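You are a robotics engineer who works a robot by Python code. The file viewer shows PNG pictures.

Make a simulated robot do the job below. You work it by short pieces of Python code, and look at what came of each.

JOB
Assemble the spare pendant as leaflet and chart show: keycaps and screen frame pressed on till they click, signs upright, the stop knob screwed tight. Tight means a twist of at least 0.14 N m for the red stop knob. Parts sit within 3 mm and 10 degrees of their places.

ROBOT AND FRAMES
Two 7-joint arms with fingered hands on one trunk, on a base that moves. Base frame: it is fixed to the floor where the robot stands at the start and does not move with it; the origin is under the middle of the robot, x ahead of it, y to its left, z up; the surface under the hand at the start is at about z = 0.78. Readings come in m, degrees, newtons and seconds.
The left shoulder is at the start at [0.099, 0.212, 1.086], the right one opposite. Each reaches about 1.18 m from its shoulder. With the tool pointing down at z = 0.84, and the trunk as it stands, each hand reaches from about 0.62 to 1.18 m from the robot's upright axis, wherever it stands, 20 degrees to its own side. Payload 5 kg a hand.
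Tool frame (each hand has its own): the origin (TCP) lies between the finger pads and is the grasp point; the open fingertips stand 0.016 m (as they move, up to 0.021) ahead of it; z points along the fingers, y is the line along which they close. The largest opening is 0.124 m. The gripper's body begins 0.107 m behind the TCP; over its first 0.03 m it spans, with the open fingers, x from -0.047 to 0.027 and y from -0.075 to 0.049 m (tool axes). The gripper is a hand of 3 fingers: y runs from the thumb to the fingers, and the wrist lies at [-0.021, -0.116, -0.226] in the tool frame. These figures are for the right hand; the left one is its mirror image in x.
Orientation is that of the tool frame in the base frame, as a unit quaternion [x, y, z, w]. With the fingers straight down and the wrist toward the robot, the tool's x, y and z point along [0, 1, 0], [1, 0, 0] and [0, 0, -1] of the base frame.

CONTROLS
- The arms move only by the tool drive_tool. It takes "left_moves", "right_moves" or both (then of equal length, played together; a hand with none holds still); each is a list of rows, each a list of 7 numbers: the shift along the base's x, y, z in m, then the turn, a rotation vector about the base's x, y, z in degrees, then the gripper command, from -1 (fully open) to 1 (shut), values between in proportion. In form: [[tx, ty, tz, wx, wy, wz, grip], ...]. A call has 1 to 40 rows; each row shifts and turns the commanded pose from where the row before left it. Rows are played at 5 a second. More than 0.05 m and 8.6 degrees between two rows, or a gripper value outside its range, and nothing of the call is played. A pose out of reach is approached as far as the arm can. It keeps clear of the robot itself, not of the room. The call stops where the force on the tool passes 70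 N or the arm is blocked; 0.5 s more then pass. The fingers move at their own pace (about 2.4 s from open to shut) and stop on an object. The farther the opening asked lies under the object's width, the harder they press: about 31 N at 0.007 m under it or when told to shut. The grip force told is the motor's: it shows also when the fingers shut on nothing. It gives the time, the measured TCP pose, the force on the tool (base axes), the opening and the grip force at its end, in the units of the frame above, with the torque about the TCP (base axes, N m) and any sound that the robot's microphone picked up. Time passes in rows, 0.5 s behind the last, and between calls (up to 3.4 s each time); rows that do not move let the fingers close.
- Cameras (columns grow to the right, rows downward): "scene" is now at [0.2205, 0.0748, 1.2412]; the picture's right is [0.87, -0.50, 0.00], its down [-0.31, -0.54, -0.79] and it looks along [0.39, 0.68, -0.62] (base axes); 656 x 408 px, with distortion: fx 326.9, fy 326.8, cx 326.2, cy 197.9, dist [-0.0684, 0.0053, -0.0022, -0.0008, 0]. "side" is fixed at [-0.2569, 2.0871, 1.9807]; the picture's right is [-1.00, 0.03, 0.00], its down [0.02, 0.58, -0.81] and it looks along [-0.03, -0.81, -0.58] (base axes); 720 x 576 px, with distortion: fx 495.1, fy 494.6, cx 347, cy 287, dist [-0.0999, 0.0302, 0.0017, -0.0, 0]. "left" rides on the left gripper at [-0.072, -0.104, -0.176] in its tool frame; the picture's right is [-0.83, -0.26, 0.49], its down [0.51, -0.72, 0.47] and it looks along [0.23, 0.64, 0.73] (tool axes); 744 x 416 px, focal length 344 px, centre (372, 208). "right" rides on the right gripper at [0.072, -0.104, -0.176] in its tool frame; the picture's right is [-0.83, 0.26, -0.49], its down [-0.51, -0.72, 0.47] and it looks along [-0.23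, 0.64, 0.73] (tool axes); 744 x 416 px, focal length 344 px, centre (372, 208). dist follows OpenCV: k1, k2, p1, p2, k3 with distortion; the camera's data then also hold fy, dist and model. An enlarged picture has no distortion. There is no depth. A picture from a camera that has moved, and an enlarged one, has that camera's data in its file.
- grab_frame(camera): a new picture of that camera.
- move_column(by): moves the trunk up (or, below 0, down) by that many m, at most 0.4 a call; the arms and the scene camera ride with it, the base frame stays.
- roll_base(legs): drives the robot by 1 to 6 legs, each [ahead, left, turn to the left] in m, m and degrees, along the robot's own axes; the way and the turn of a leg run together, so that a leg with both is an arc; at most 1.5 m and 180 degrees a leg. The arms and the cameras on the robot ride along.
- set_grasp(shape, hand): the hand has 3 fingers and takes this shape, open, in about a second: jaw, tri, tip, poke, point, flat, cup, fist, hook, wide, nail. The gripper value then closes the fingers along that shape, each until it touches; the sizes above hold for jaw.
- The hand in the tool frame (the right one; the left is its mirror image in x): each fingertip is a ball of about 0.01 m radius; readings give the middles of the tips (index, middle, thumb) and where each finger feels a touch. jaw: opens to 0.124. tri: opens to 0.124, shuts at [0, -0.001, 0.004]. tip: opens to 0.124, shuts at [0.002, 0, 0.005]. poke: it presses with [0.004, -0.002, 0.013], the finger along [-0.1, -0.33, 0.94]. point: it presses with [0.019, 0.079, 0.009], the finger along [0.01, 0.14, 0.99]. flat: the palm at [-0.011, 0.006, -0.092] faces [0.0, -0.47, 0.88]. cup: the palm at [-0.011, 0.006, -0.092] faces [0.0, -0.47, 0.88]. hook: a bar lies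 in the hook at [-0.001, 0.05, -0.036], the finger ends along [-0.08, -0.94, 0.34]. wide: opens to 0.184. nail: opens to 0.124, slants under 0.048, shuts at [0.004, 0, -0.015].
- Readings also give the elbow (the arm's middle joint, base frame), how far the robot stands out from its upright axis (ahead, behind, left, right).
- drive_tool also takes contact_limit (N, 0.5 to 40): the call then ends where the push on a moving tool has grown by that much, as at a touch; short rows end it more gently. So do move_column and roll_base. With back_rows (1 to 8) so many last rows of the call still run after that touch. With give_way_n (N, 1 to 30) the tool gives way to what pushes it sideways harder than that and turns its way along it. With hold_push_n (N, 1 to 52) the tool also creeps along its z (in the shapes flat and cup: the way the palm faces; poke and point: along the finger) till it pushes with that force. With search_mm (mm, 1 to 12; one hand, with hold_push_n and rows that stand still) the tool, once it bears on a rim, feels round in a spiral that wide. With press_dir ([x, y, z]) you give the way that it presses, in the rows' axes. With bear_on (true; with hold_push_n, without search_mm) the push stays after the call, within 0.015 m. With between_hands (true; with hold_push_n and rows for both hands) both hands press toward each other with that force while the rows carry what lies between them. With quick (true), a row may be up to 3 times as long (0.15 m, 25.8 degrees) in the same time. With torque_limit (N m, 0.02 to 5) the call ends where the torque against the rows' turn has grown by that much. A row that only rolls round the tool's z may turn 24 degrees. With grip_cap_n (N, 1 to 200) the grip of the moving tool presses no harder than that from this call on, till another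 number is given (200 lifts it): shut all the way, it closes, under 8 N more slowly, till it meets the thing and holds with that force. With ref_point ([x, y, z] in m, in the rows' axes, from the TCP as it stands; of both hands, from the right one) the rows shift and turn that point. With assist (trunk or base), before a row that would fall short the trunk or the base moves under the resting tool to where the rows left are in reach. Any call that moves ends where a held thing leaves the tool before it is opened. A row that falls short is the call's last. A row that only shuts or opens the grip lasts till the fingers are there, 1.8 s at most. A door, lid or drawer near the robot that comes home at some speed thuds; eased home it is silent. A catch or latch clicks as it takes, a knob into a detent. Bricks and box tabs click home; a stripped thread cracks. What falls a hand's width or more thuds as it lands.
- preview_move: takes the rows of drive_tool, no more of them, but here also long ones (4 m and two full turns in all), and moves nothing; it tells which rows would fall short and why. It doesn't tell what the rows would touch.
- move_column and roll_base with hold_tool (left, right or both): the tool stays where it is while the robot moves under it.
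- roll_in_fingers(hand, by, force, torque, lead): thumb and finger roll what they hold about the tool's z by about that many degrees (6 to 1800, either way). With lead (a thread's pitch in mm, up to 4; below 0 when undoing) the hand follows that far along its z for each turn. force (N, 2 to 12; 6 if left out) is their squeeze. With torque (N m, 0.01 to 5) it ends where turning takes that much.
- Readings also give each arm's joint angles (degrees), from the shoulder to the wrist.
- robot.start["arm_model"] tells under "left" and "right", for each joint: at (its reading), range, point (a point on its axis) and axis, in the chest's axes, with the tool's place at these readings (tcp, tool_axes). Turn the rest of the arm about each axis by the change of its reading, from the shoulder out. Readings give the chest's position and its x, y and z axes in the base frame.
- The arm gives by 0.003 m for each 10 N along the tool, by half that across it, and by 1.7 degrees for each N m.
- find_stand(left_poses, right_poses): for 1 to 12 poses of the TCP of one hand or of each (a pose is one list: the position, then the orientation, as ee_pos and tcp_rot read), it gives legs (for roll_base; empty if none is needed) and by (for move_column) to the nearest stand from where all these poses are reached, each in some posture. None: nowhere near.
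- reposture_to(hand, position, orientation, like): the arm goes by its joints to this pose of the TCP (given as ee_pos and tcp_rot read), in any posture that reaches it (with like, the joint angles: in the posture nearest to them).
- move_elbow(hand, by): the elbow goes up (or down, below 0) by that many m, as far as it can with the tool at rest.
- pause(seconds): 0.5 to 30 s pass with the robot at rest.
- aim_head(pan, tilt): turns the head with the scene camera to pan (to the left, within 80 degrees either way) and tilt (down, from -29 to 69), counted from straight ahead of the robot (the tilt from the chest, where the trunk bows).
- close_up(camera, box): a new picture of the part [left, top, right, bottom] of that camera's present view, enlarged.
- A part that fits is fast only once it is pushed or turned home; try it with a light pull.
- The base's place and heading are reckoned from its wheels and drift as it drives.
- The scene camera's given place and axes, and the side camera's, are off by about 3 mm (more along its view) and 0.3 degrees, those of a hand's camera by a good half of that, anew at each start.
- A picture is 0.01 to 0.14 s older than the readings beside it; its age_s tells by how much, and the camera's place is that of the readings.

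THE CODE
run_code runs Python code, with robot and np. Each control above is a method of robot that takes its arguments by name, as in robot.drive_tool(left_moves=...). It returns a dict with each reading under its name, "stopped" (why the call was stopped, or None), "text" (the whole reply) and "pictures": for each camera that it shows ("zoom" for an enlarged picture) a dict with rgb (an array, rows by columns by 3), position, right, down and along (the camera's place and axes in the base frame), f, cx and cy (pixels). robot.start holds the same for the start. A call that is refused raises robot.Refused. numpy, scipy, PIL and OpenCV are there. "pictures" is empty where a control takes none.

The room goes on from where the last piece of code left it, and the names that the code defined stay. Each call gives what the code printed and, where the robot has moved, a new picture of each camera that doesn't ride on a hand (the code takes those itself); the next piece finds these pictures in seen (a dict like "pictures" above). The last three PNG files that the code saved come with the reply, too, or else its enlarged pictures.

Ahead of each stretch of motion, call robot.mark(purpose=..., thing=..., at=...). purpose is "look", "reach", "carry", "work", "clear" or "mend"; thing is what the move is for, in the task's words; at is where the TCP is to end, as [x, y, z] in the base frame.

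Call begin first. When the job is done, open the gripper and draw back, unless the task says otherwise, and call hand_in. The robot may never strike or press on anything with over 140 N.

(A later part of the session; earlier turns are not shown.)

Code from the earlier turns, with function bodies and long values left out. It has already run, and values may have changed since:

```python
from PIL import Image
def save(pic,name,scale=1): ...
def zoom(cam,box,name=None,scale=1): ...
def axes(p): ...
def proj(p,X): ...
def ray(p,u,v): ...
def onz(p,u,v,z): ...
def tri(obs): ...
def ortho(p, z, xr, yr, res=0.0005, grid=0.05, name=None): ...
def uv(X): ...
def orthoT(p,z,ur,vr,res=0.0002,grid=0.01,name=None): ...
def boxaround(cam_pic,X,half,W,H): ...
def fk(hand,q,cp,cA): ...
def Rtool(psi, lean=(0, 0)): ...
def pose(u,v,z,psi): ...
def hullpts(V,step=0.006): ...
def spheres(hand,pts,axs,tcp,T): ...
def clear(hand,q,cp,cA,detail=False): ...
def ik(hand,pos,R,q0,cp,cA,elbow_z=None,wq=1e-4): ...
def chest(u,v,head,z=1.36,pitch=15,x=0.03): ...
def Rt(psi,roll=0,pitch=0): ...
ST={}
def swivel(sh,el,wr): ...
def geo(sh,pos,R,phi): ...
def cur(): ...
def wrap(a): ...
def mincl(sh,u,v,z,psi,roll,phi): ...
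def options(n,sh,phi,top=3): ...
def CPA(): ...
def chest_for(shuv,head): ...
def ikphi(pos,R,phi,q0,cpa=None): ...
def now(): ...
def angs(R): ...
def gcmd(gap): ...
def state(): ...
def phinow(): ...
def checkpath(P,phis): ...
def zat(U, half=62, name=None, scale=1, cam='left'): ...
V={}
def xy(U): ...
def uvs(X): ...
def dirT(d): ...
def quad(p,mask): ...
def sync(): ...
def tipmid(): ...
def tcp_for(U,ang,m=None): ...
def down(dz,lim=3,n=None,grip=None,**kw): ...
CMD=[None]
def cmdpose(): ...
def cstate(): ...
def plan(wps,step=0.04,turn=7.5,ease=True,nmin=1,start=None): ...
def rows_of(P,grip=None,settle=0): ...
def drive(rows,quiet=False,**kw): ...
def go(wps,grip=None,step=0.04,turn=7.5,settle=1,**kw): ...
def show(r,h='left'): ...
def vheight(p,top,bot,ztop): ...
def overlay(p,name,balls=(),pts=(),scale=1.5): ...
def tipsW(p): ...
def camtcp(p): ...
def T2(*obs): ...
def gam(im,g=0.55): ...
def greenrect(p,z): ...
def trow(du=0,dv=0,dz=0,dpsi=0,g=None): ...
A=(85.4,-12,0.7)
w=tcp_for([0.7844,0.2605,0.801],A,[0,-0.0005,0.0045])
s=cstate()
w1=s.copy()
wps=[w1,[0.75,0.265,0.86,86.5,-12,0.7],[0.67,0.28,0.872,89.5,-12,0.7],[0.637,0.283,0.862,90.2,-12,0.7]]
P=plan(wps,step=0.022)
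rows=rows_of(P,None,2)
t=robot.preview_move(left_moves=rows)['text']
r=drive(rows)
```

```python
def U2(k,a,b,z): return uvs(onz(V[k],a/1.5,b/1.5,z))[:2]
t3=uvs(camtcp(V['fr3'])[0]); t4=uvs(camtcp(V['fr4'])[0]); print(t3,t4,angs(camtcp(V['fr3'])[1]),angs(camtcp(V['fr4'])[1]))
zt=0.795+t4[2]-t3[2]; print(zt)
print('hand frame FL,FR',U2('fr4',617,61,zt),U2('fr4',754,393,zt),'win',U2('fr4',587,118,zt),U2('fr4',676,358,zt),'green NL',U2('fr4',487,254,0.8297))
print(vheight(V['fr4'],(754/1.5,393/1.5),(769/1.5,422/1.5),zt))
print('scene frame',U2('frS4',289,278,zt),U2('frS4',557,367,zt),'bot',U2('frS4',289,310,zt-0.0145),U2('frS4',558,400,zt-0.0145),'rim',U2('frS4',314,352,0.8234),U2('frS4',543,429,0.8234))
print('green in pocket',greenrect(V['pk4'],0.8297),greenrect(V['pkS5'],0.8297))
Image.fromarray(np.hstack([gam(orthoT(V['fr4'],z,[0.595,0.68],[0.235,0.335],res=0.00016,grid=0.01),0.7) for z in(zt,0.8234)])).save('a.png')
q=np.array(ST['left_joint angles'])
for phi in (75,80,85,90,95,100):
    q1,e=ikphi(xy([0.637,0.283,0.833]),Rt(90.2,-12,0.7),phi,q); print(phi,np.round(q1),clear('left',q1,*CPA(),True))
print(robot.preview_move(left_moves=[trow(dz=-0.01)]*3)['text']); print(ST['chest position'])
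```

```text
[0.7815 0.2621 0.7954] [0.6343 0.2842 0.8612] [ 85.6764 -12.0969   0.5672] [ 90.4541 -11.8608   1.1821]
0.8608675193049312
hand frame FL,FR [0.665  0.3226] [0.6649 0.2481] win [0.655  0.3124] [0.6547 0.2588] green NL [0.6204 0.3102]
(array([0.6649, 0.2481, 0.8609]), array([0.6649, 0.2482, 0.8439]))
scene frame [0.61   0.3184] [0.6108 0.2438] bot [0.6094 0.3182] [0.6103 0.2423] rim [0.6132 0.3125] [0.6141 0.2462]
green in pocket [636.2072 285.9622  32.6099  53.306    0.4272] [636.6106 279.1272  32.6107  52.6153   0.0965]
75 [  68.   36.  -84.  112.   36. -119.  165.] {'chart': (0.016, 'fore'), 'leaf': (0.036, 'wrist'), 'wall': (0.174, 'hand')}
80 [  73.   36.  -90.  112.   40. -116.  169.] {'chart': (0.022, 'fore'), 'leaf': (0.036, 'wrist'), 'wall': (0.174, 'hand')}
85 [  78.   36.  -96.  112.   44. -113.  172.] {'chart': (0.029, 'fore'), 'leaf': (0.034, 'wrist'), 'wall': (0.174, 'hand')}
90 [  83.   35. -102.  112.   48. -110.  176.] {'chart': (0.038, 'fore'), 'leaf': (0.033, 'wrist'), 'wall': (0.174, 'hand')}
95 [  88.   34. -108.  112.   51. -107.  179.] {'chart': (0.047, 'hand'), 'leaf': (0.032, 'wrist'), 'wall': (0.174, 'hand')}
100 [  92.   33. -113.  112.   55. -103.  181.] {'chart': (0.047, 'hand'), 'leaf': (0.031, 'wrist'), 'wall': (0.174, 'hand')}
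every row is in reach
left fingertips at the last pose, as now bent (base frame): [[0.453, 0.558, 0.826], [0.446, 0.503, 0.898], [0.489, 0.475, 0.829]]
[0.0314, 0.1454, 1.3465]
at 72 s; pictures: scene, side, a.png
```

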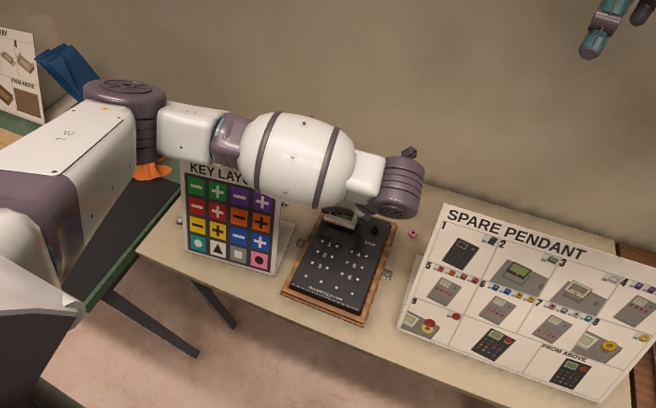

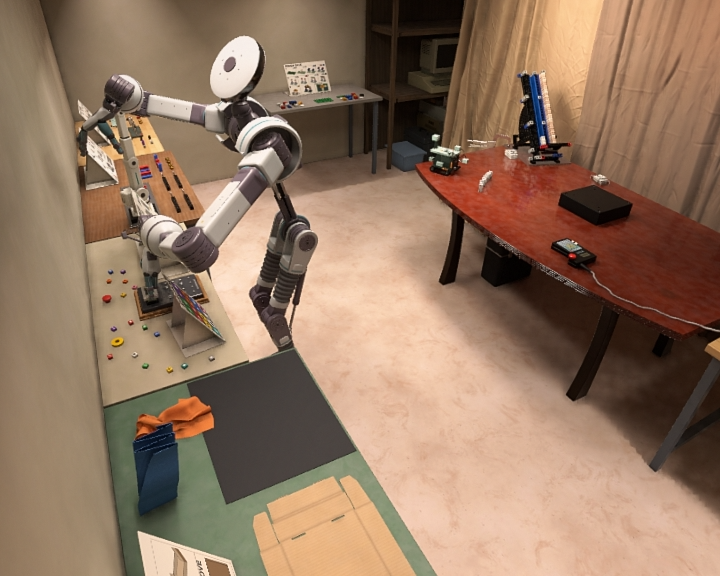

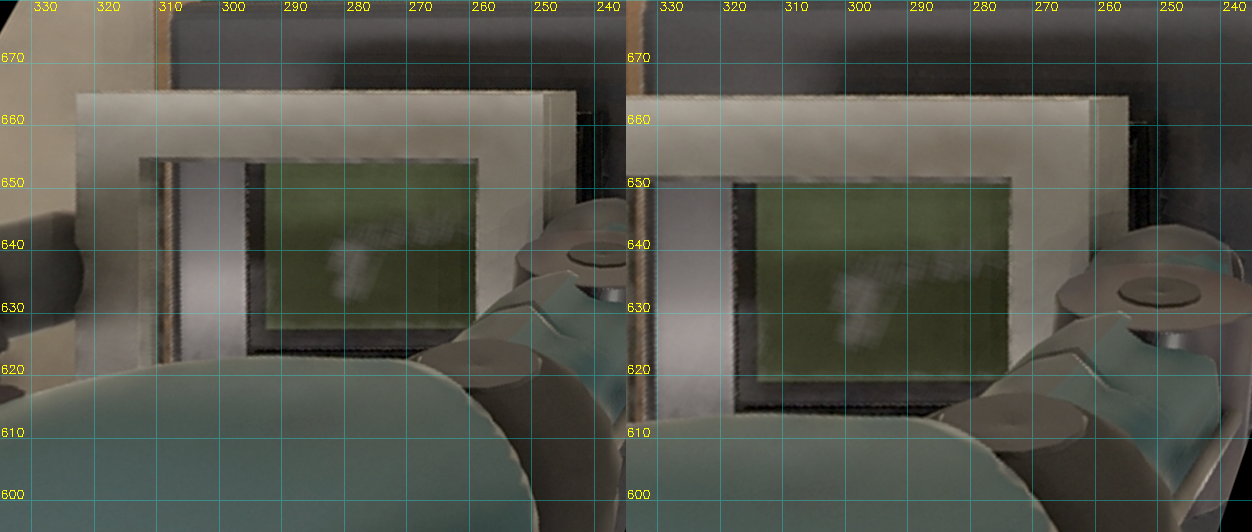

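```python
r=drive([trow(-0.0008,-0.0013,-0.006),trow(dz=-0.007),trow(dz=-0.005)])
r=drive([trow(dz=-0.0012)]*12,contact_limit=3)
V['fr5']=zat([0.637,0.283,0.83],170); overlay(V['fr5'],'a.png'); print(uvs(camtcp(V['fr5'])[0]))
V['frS5']=zat([0.635,0.27,0.83],55,cam='scene'); overlay(V['frS5'],'b.png')
V['frD5']=zat([0.635,0.27,0.83],60,cam='side'); overlay(V['frD5'],'c.png')
```

```text
t 72.6 stop None uvz [0.636  0.2829 0.8419] Fuvz [-1.1  0.7 -0.7] T [-0.03, -0.01, -0.02] gap 0.07 gf 9.6
  > left_touch: [[0.0003, 0.0378, 0.0053], -, [-0.0015, -0.0386, 0.0043]]
   angs [ 90.3 -11.9   1.1] err [-0.2  1.2 -2.1] q [78, 36, -95, 113, 45, -113, 172] phi 85 [0.037, 0.037, 0.176]
t 74.3 stop stopped in row 6 (left hand): the force on the tool changed by as much as was asked; the commanded pose now lies on the row's line, as far along as the tool got uvz [0.6353 0.2829 0.8389] Fuvz [ 1.1  0.1 -1.1] T [0.04, -0.01, 0.0] gap 0.0698 gf 10.0
  > left_touch: [[-0.0008, 0.0363, 0.005], -, [-0.0005, -0.0385, 0.0035]]
  > stopped in row 6 (left hand): the force on the tool changed by as much as was asked; the commanded pose now lies on the row's line, as far along as the tool got
   angs [ 90.3 -11.8   1.2] err None q [78, 36, -95, 113, 44, -113, 172] phi 85 [0.034, 0.037, 0.176]
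[0.6338 0.2846 0.838 ]
at 74 s; pictures: scene, side, a.png, b.png, c.png
```

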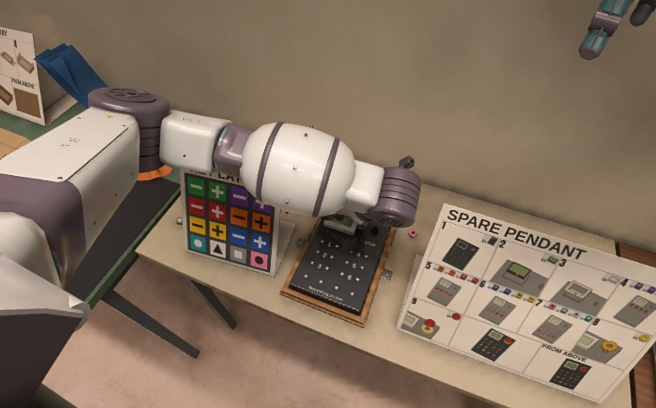

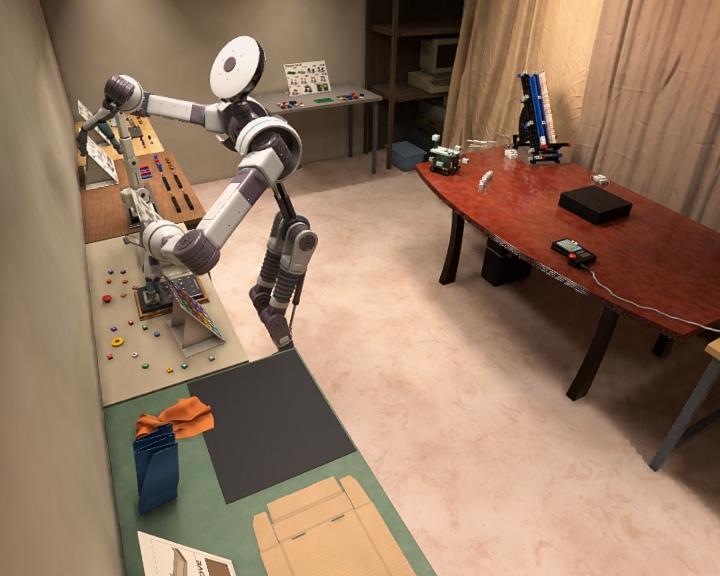

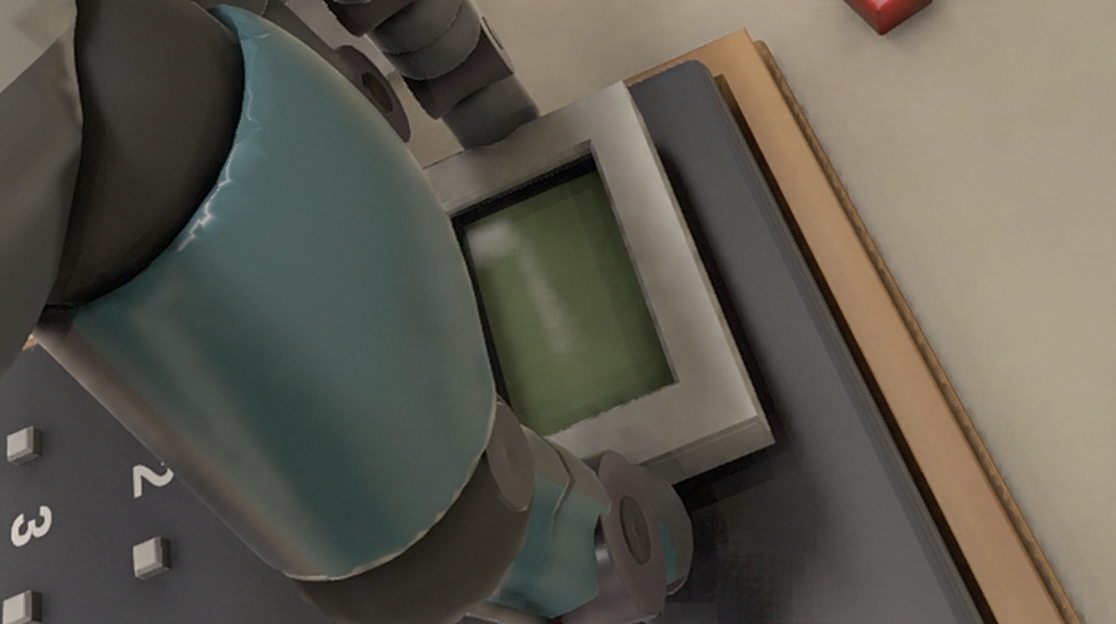

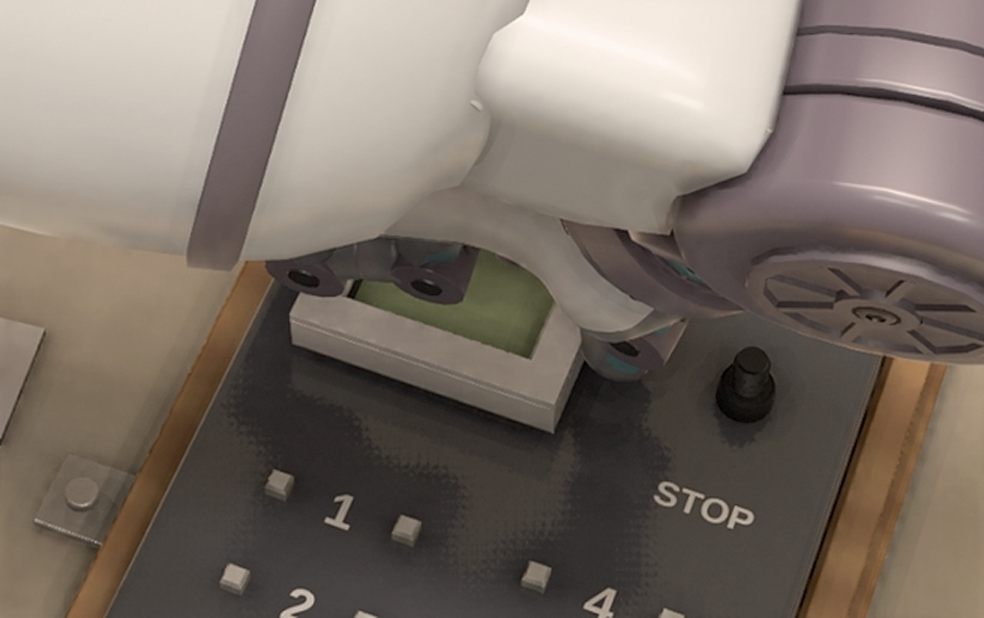

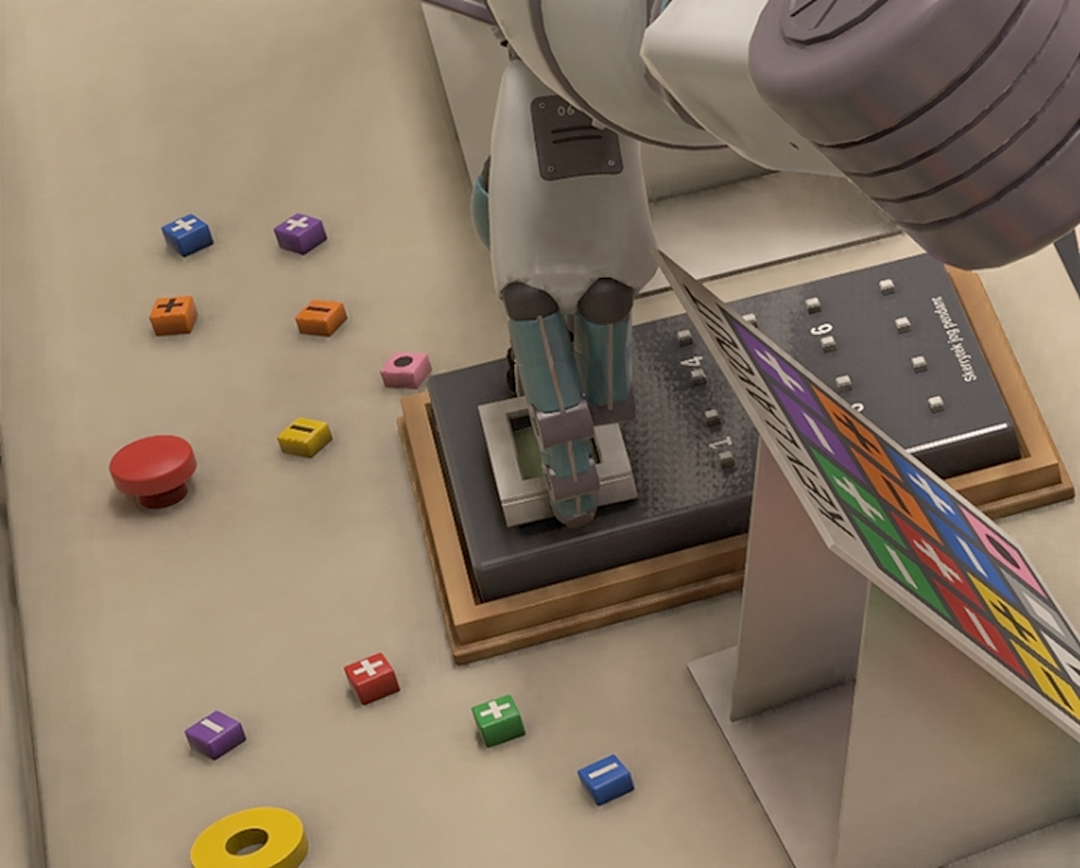

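```python
zt=0.8375
print('hand frame FL,FR',U2('fr5',623,80,zt),U2('fr5',758,416,zt),'win',U2('fr5',590,140,zt),U2('fr5',679,382,zt),'green NL',U2('fr5',465,227,0.8297))
print('scene frame',U2('frS5',290,313,zt),U2('frS5',552,400,zt),'bot',U2('frS5',293,344,zt-0.014),U2('frS5',553,433,zt-0.014))
Image.fromarray(np.hstack([gam(orthoT(V['fr5'],z,[0.595,0.68],[0.235,0.335],res=0.00016,grid=0.01),0.7) for z in(zt,0.8297)])).save('a.png')
Image.fromarray(np.hstack([gam(orthoT(V[k],0.8234,[0.595,0.68],[0.23,0.33],res=0.00016,grid=0.01),0.7) for k in('frS5','pkS5')])).save('b.png')
Image.fromarray(np.hstack([gam(orthoT(V[k],0.8234,[0.595,0.68],[0.23,0.33],res=0.00016,grid=0.01),0.7) for k in('frD5','pkD')])).save('c.png')
```

```text
hand frame FL,FR [0.6649 0.324 ] [0.6641 0.2486] win [0.654  0.3133] [0.6536 0.2592] green NL [0.6222 0.3109]
scene frame [0.6078 0.3179] [0.609  0.2434] bot [0.6071 0.3168] [0.6077 0.2417]
at 74 s; pictures: a.png, b.png, c.png
```

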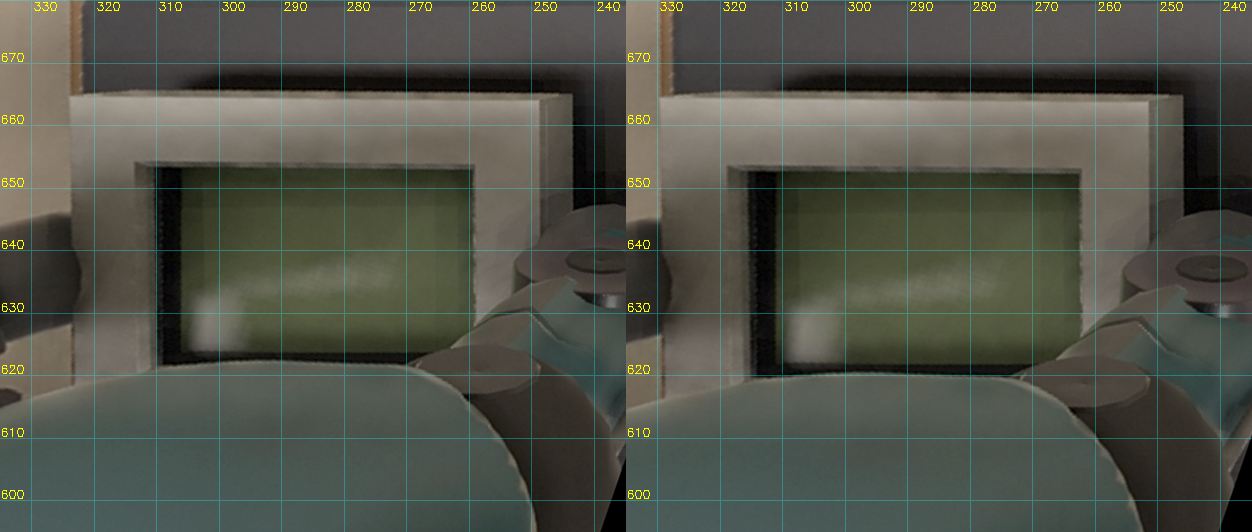

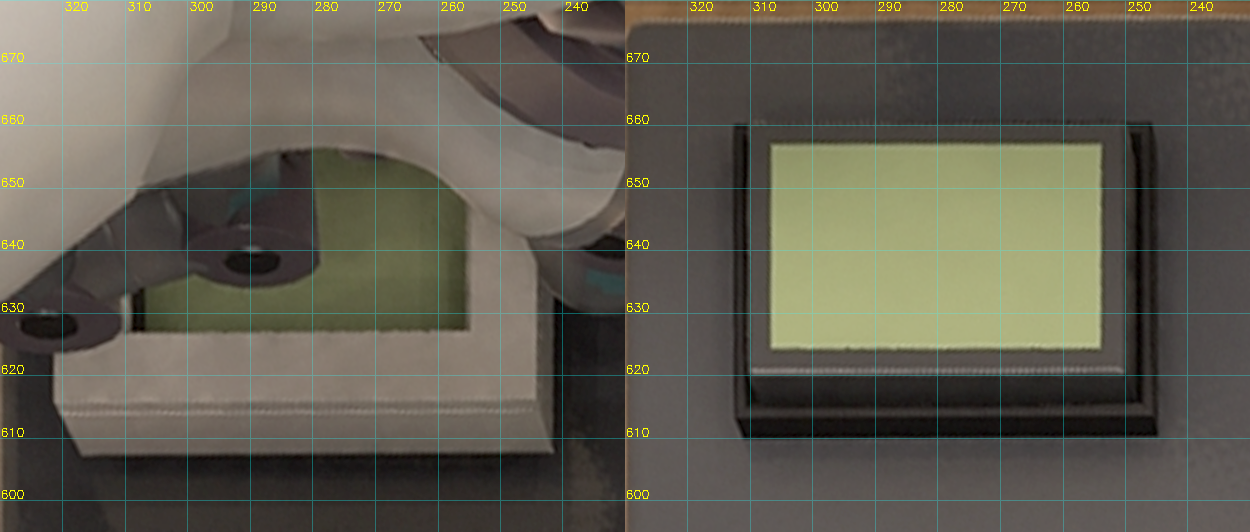

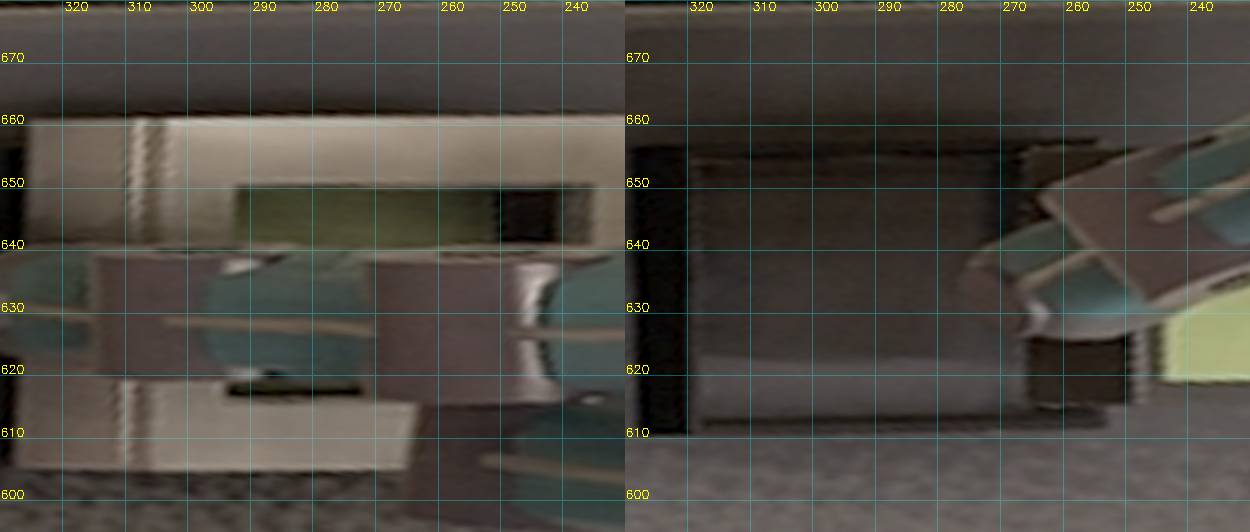

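```python
robot.mark(purpose='work',thing='screen frame',at=[float(x) for x in xy([0.636,0.283,0.833])])
r=drive([trow(du=0.0005)]+[trow()]*6,hold_push_n=14,press_dir=[0,0,-1],grip_cap_n=18)
V['fr6']=zat([0.637,0.283,0.83],170); overlay(V['fr6'],'a.png'); print(uvs(camtcp(V['fr6'])[0]))
V['frS6']=zat([0.635,0.27,0.83],55,cam='scene'); overlay(V['frS6'],'b.png')
```

```text
t 75.9 stop None uvz [0.6364 0.2824 0.8335] Fuvz [ 0.3  0.1 12.5] T [0.28, 0.2, 0.03] gap 0.0681 gf 11.1
  > left_mean force: [0.68, 0.25, 11.42]
  > left_touch: [[0.0025, 0.0415, 0.0085], -, [-0.0002, -0.0398, 0.0036]]
  > right_mean force: [-0.05, -0.17, 0.04]
   angs [ 90.3 -11.9   0.5] err None q [78, 36, -96, 112, 44, -113, 172] phi 85 [0.028, 0.033, 0.174]
[0.6336 0.2837 0.8326]
at 76 s; pictures: scene, side, a.png, b.png
```

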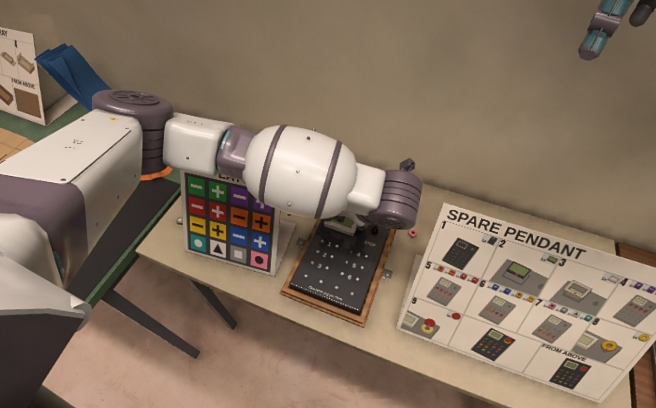

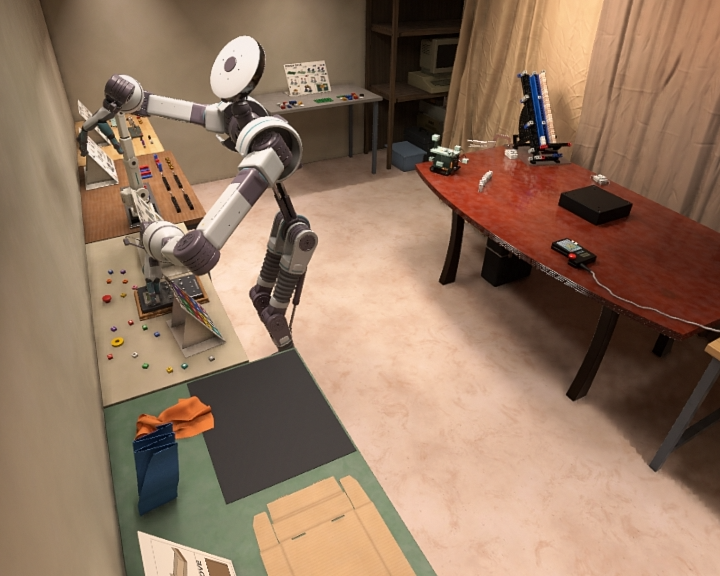

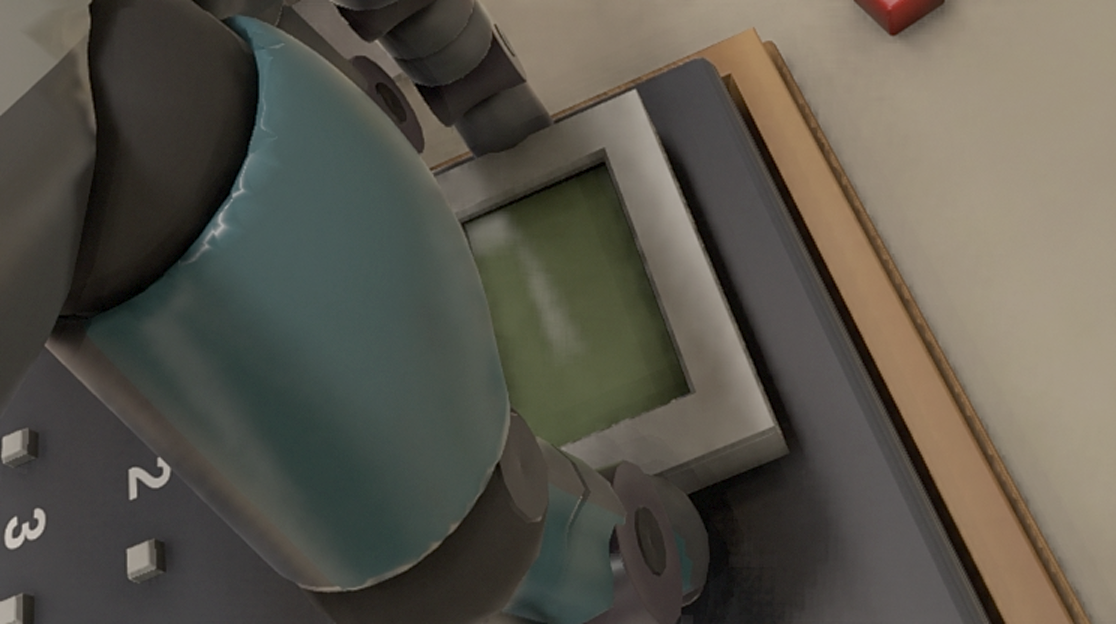

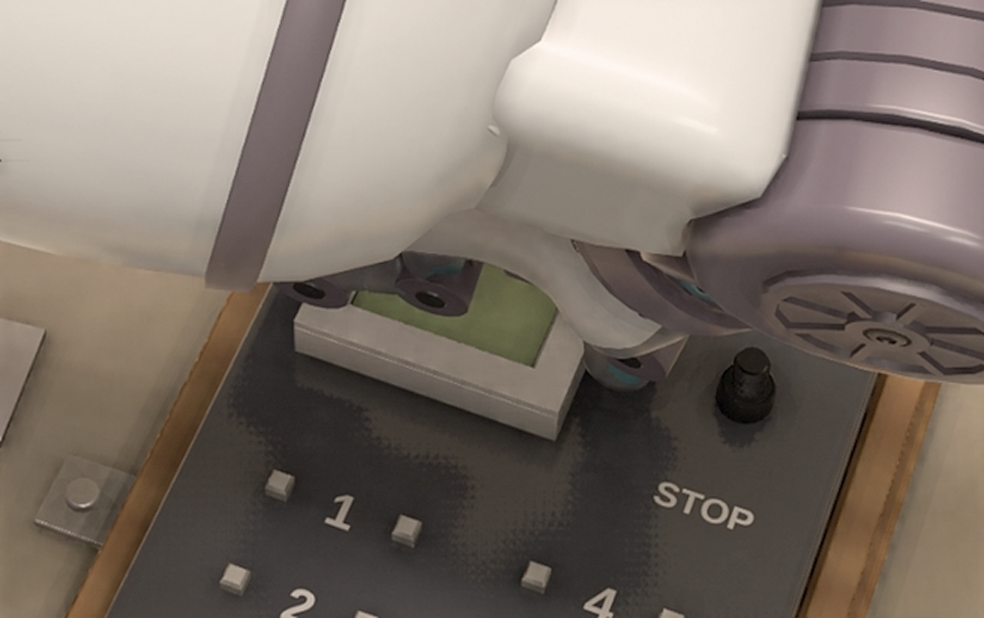

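```python
print(r['text'][-700:])
r=drive([trow(dz=0.003,g=gcmd(0.083)),trow(g=gcmd(0.083))],grip_cap_n=200)
PK=np.array([0.6368,0.2830])
wps=[[0.636,0.283,0.860,88,-10,0.7],[0.637,0.283,0.878,45,-4,0.7],[PK[0],PK[1],0.858,0.3,0,0.7]]
P=plan(wps,step=0.025); print(len(P),checkpath(P,(80,90,100)))
rows=rows_of(P,[gcmd(0.083)]*3+[gcmd(0.022)]*(len(P)-3),2)
r=drive(rows); print(r['left_fingertips'])
V['fr7']=zat([0.637,0.283,0.835],150); overlay(V['fr7'],'a.png',[(c,0.01) for c in tipsW(V['fr7'])],tipsW(V['fr7'])); print(uvs(camtcp(V['fr7'])[0]))
V['frS7']=zat([0.635,0.27,0.83],55,cam='scene'); overlay(V['frS7'],'b.png')
V['frD7']=zat([0.635,0.27,0.83],60,cam='side'); overlay(V['frD7'],'c.png')
V['st7']=zat([0.56,0.23,0.82],130)
```

```text
right_mean force: [-0.05, -0.17, 0.04]
right_wrist_torque: [0.0, 0.0, -0.01]
right_finger_gap: 0.1237
right_finger_force: 0.0
right_shape: jaw
right_fingertips: [[0.0092, 0.0712, 0.0038], [-0.0162, 0.0721, 0.0051], [0.0003, -0.0722, 0.0025]]
right_joint angles: [113.6, 43.0, -69.1, 121.4, 70.3, -115.2, 92.0]
right_elbow: [0.5969, -0.1643, 1.4078]
left joints allow a turn about the tool's z of: [160.0, 0.0]
trunk travel left (down, up): [-0.525, 0.038]
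robot x, y, heading: [0.0182, 0.1425, 23.9]
stands out: [0.686, 0.26, 0.542, 0.601]
chest position: [0.032, 0.1457, 1.3453]
chest axes: [[0.8814, 0.393, -0.2622], [-0.4072, 0.9134, 0.0002], [0.2396, 0.1066, 0.965]]
head pan, tilt: [22.1, 52.9]
t 76.8 stop None uvz [0.6362 0.2827 0.8334] Fuvz [ 0.1 -1.6  5.9] T [0.23, 0.13, 0.04] gap 0.0708 gf 0.1
  > left_touch: [[0.0059, 0.0464, 0.012], -, -]
   angs [ 90.3 -12.1   0.6] err [-0.2  0.3 -3.1] q [78, 36, -95, 112, 44, -113, 172] phi 85 [0.028, 0.033, 0.175]
14 {80: {'chart': (0.045, 'fore', 0), 'leaf': (0.04, 'wrist', 0), 'wall': (0.161, 'hand', 12)}, 90: {'chart': (0.047, 'hand', 0), 'leaf': (0.038, 'wrist', 0), 'wall': (0.161, 'hand', 12)}, 100: {'chart': (0.047, 'hand', 0), 'leaf': (0.036, 'wrist', 0), 'wall': (0.161, 'hand', 12)}}
t 80.3 stop None uvz [0.6359 0.2828 0.8532] Fuvz [-0.7  0.4  0.3] T [0.01, -0.04, 0.03] gap 0.0211 gf 0.0
  > left_mean force: [0.16, -0.14, 1.09]
  > left_touch: [[-0.0058, 0.0233, 0.0165], -, -]
  > right_mean force: [-0.38, 0.11, -0.13]
   angs [0.4 0.1 1. ] err [-0.9 -0.2 -4.8] q [94, 51, -115, 124, 24, -65, 95] phi 103 [0.056, 0.11, 0.161]
[[-0.0016, 0.02, 0.0055], [0.0133, -0.004, -0.0577], [0.0003, -0.0219, 0.0032]]
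[0.6358 0.2845 0.8513]
at 80 s; pictures: scene, side, a.png, b.png, c.png
```

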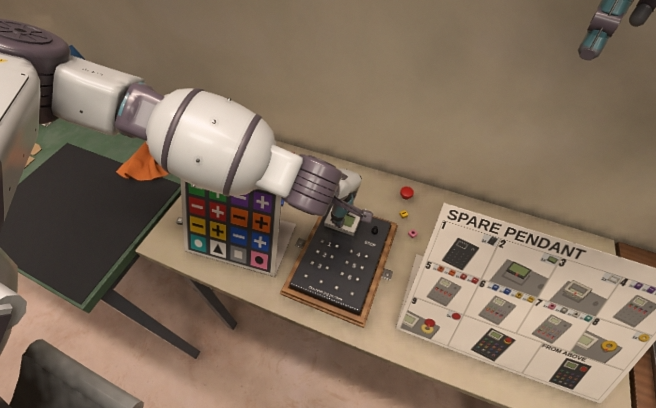

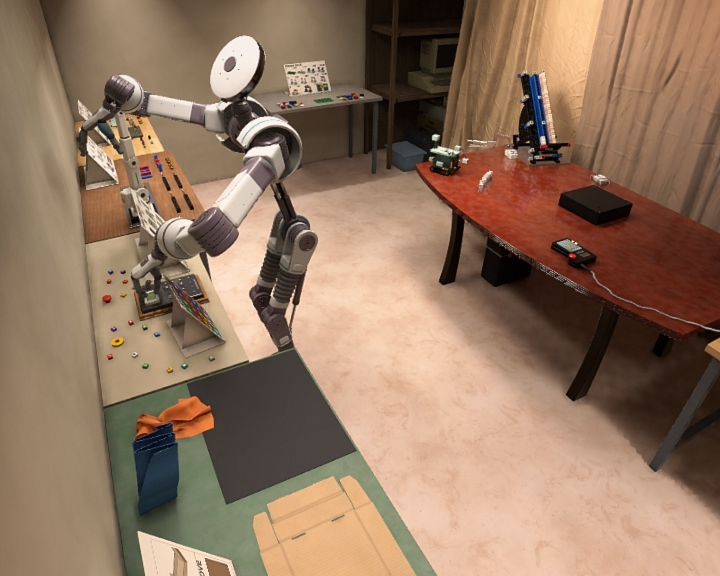

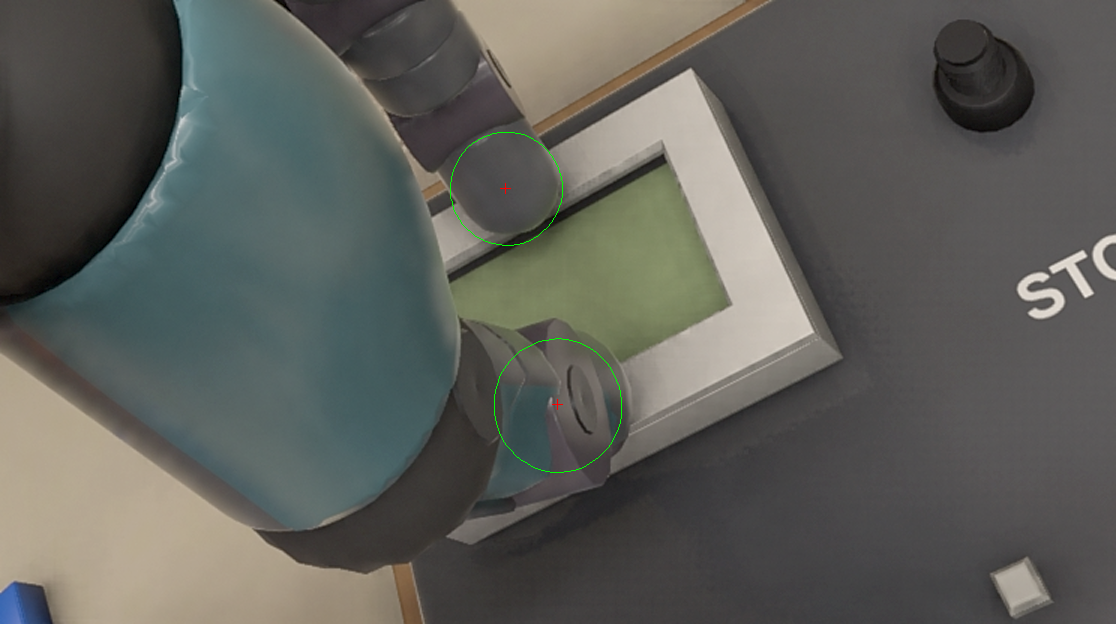

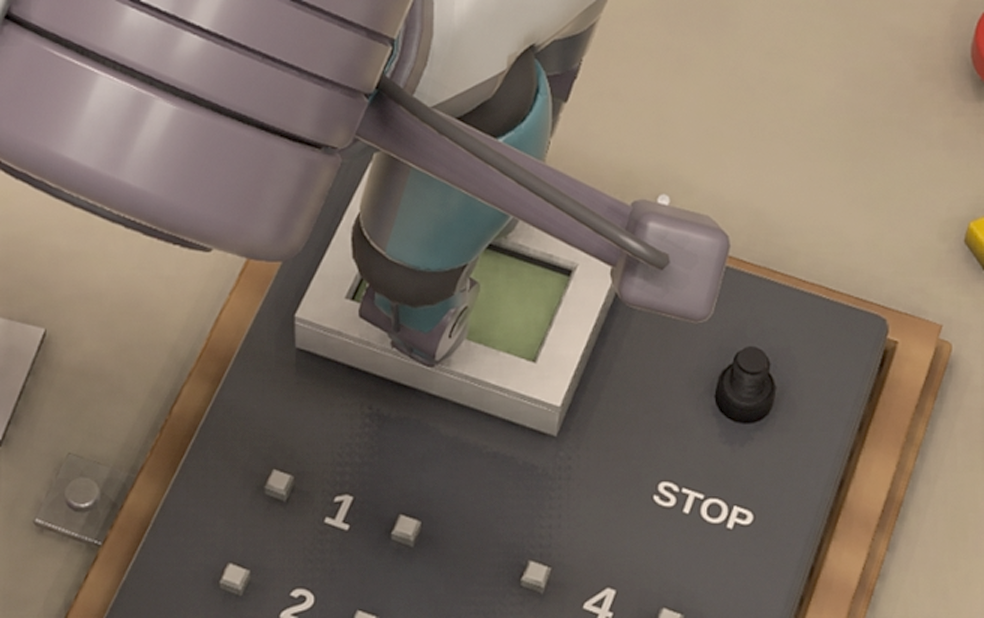

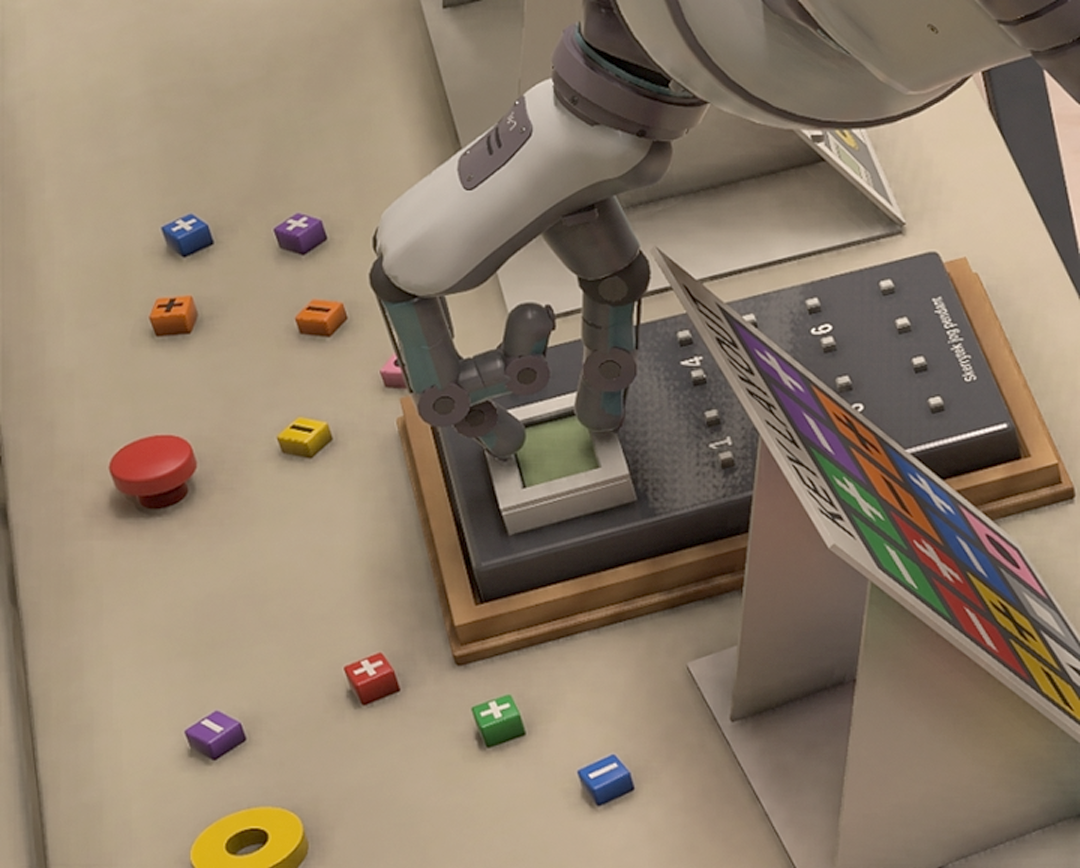

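```python
def camnow():
    p=robot.grab_frame(camera='left')['pictures']['left']; return camtcp(p)
def resync():
    CMD[0]=camnow(); return cstate()
s=resync(); print(s)
w=s.copy(); w[5]=-3; w[2]+=0.0005
rows=rows_of(plan([w]),None,0)
r=drive(rows+[trow()]*7,hold_push_n=25,press_dir=[0,0,-1]); print(r['left_fingertips'])
V['fr8']=zat([0.637,0.283,0.835],150); overlay(V['fr8'],'a.png'); print(uvs(camtcp(V['fr8'])[0]))
V['frS8']=zat([0.635,0.27,0.83],55,cam='scene'); overlay(V['frS8'],'b.png')
V['frD8']=zat([0.635,0.27,0.83],60,cam='side'); overlay(V['frD8'],'c.png')
```

```text
[0.6358 0.2845 0.8513 0.3927 0.0518 1.1029]
t 82.2 stop None uvz [0.6364 0.2835 0.8514] Fuvz [-1.6  0.9 23.8] T [-0.33, 0.51, -0.04] gap 0.0204 gf 0.0
  > left_mean force: [-3.1, -0.32, 23.87]
  > left_touch: [-, -, [-0.0047, -0.0257, 0.0173]]
  > right_mean force: [0.02, -0.07, 0.06]
  > heard: snap
   angs [-0.  -0.4 -2.2] err None q [93, 52, -115, 124, 19, -65, 97] phi 103 [0.054, 0.117, 0.165]
[[-0.0019, 0.0212, 0.0047], [0.0133, -0.004, -0.0577], [0.0, -0.0211, 0.0039]]
[0.6362 0.2833 0.8515]
at 82 s; pictures: scene, side, a.png, b.png, c.png
```

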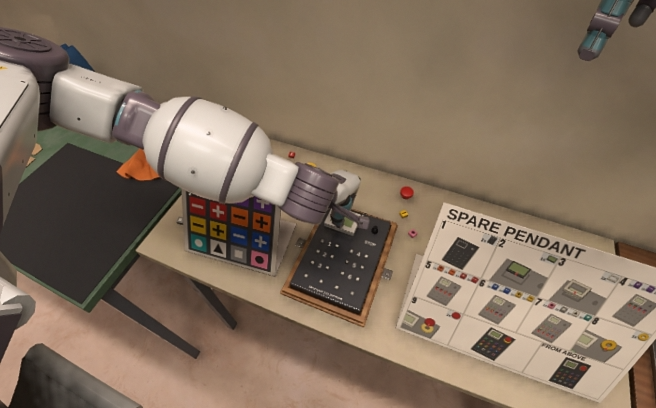

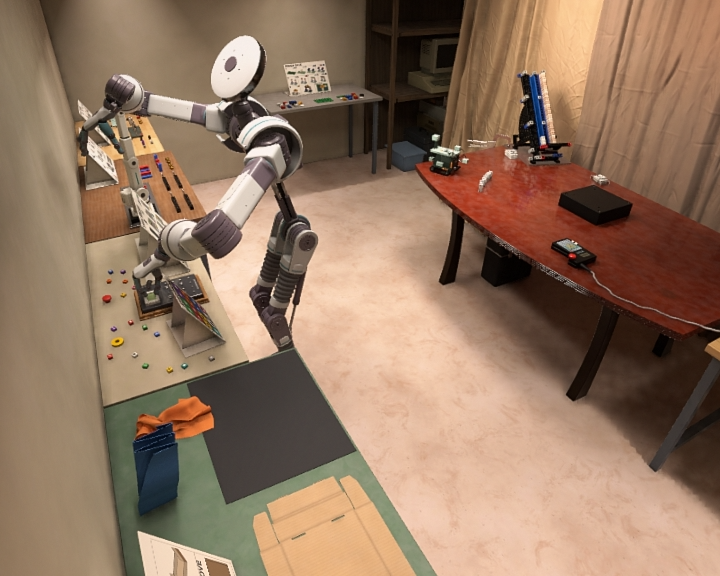

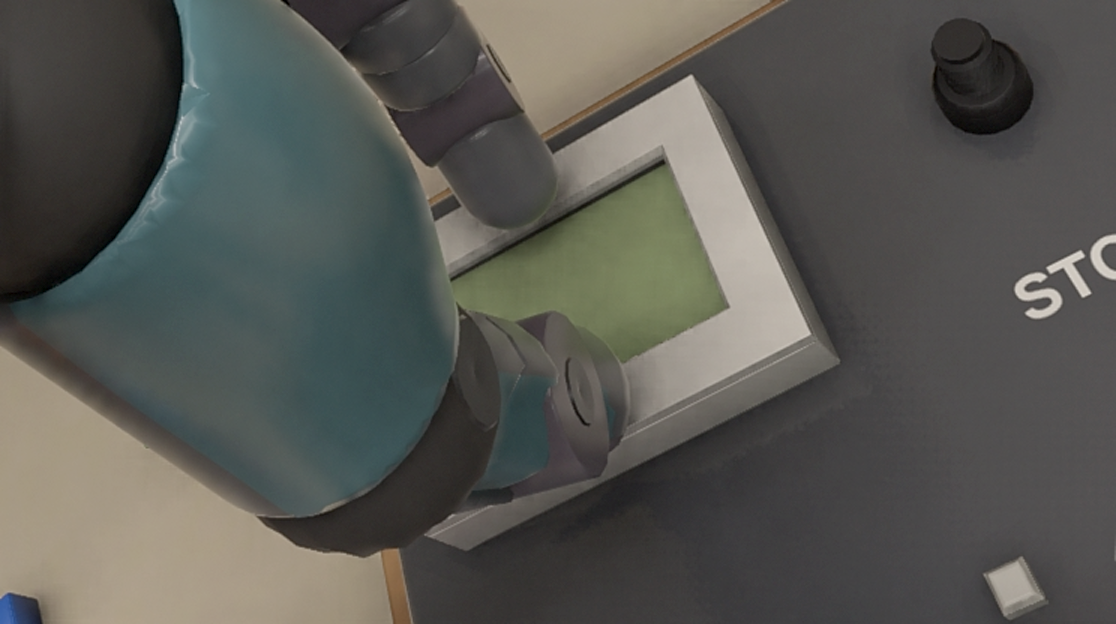

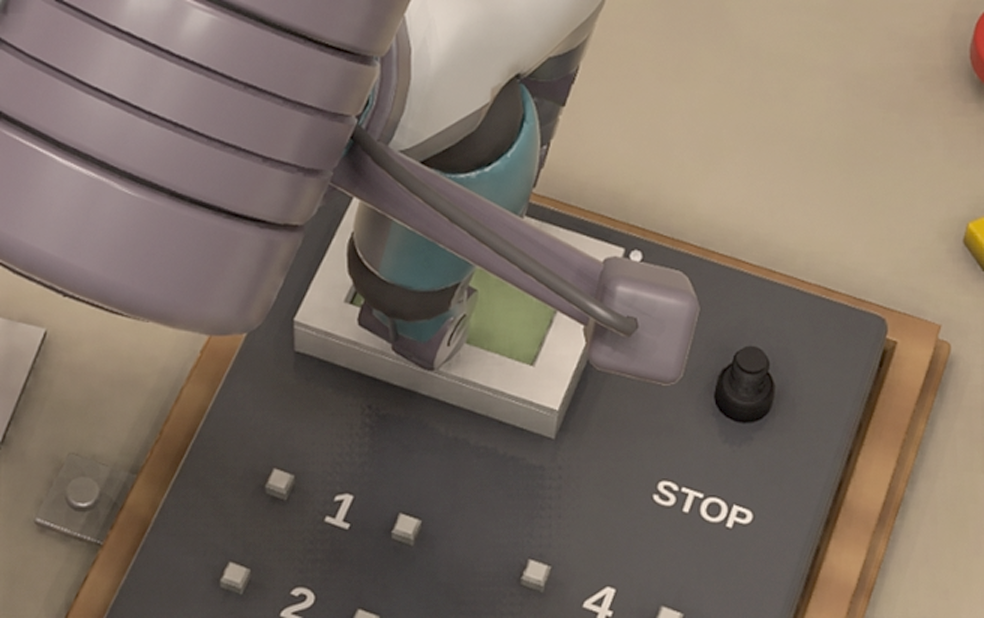

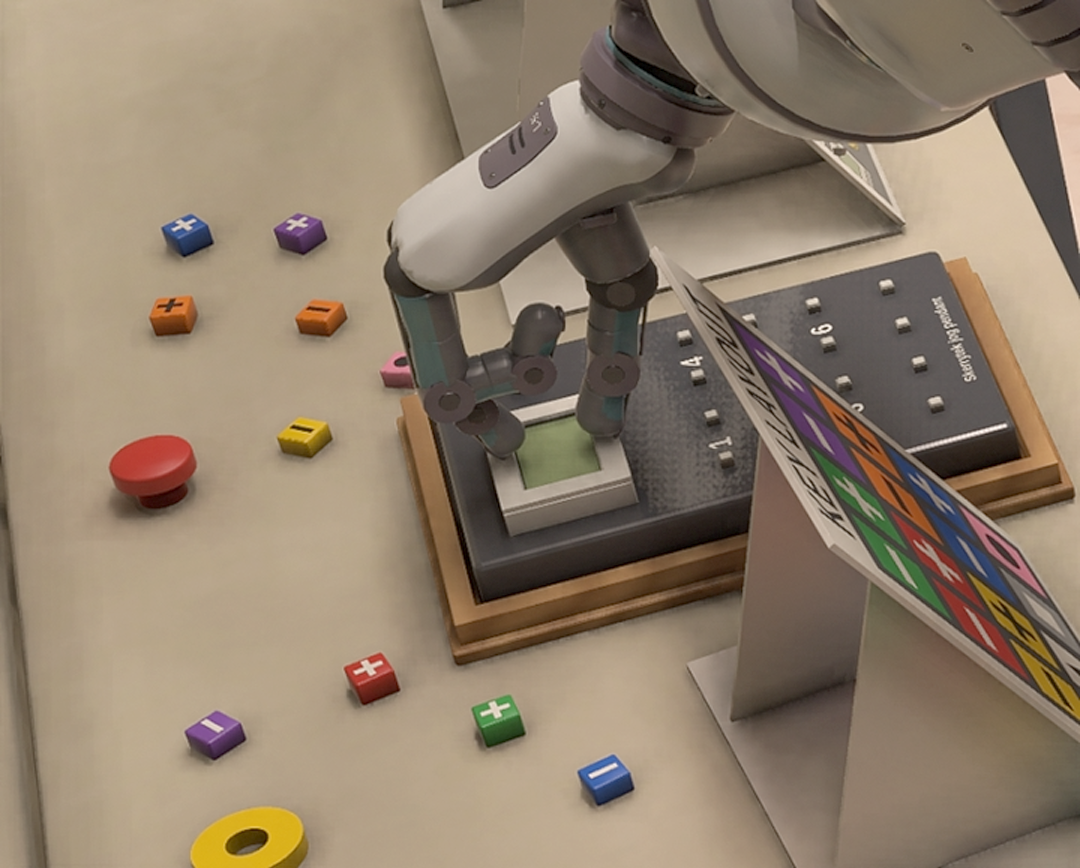

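```python
for k,pts in dict(frS8=[(295,351),(554,438)],frS6=[(296,351),(555,439)],frS5=[(293,344),(553,433)],pkS5=[(317,342),(545,420)]).items(): print(k,[U2(k,a,b,0.8187) for a,b in pts])
print('top corners',T2(('fr8',693,75),('frS8',623,246)),T2(('fr8',811,334),('frS8',556,408)),'bottom',T2(('fr8',840,361),('frS8',554,438)),'stem13',T2(('fr8',1012,585),('frS8',536,573)))
Image.fromarray(np.hstack([gam(orthoT(V[k],0.8187,[0.595,0.68],[0.26,0.345],res=0.0002,grid=0.01),0.6) for k in('frD8','frD5','pkD')])).save('a.png')
Image.fromarray(np.hstack([gam(orthoT(V['fr8'],z,[0.595,0.68],[0.235,0.335],res=0.00016,grid=0.01),0.7) for z in(0.8335,0.8187)])).save('b.png')
```

```text
frS8 [array([0.6079, 0.3167]), array([0.609 , 0.2414])]
frS6 [array([0.6082, 0.3165]), array([0.609 , 0.2413])]
frS5 [array([0.6099, 0.318 ]), array([0.6105, 0.2423])]
pkS5 [array([0.6132, 0.3121]), array([0.6137, 0.2457])]
top corners (array([0.6353, 0.2362, 0.8779]), array([0.1, 0.1])) (array([0.6219, 0.246 , 0.8131]), array([1.2, 1.2])) bottom (array([0.6229, 0.246 , 0.7956]), array([1.4, 1.4])) stem13 (array([0.5755, 0.235 , 0.8061]), array([1.3, 1.3]))
at 82 s; pictures: a.png, b.png
```

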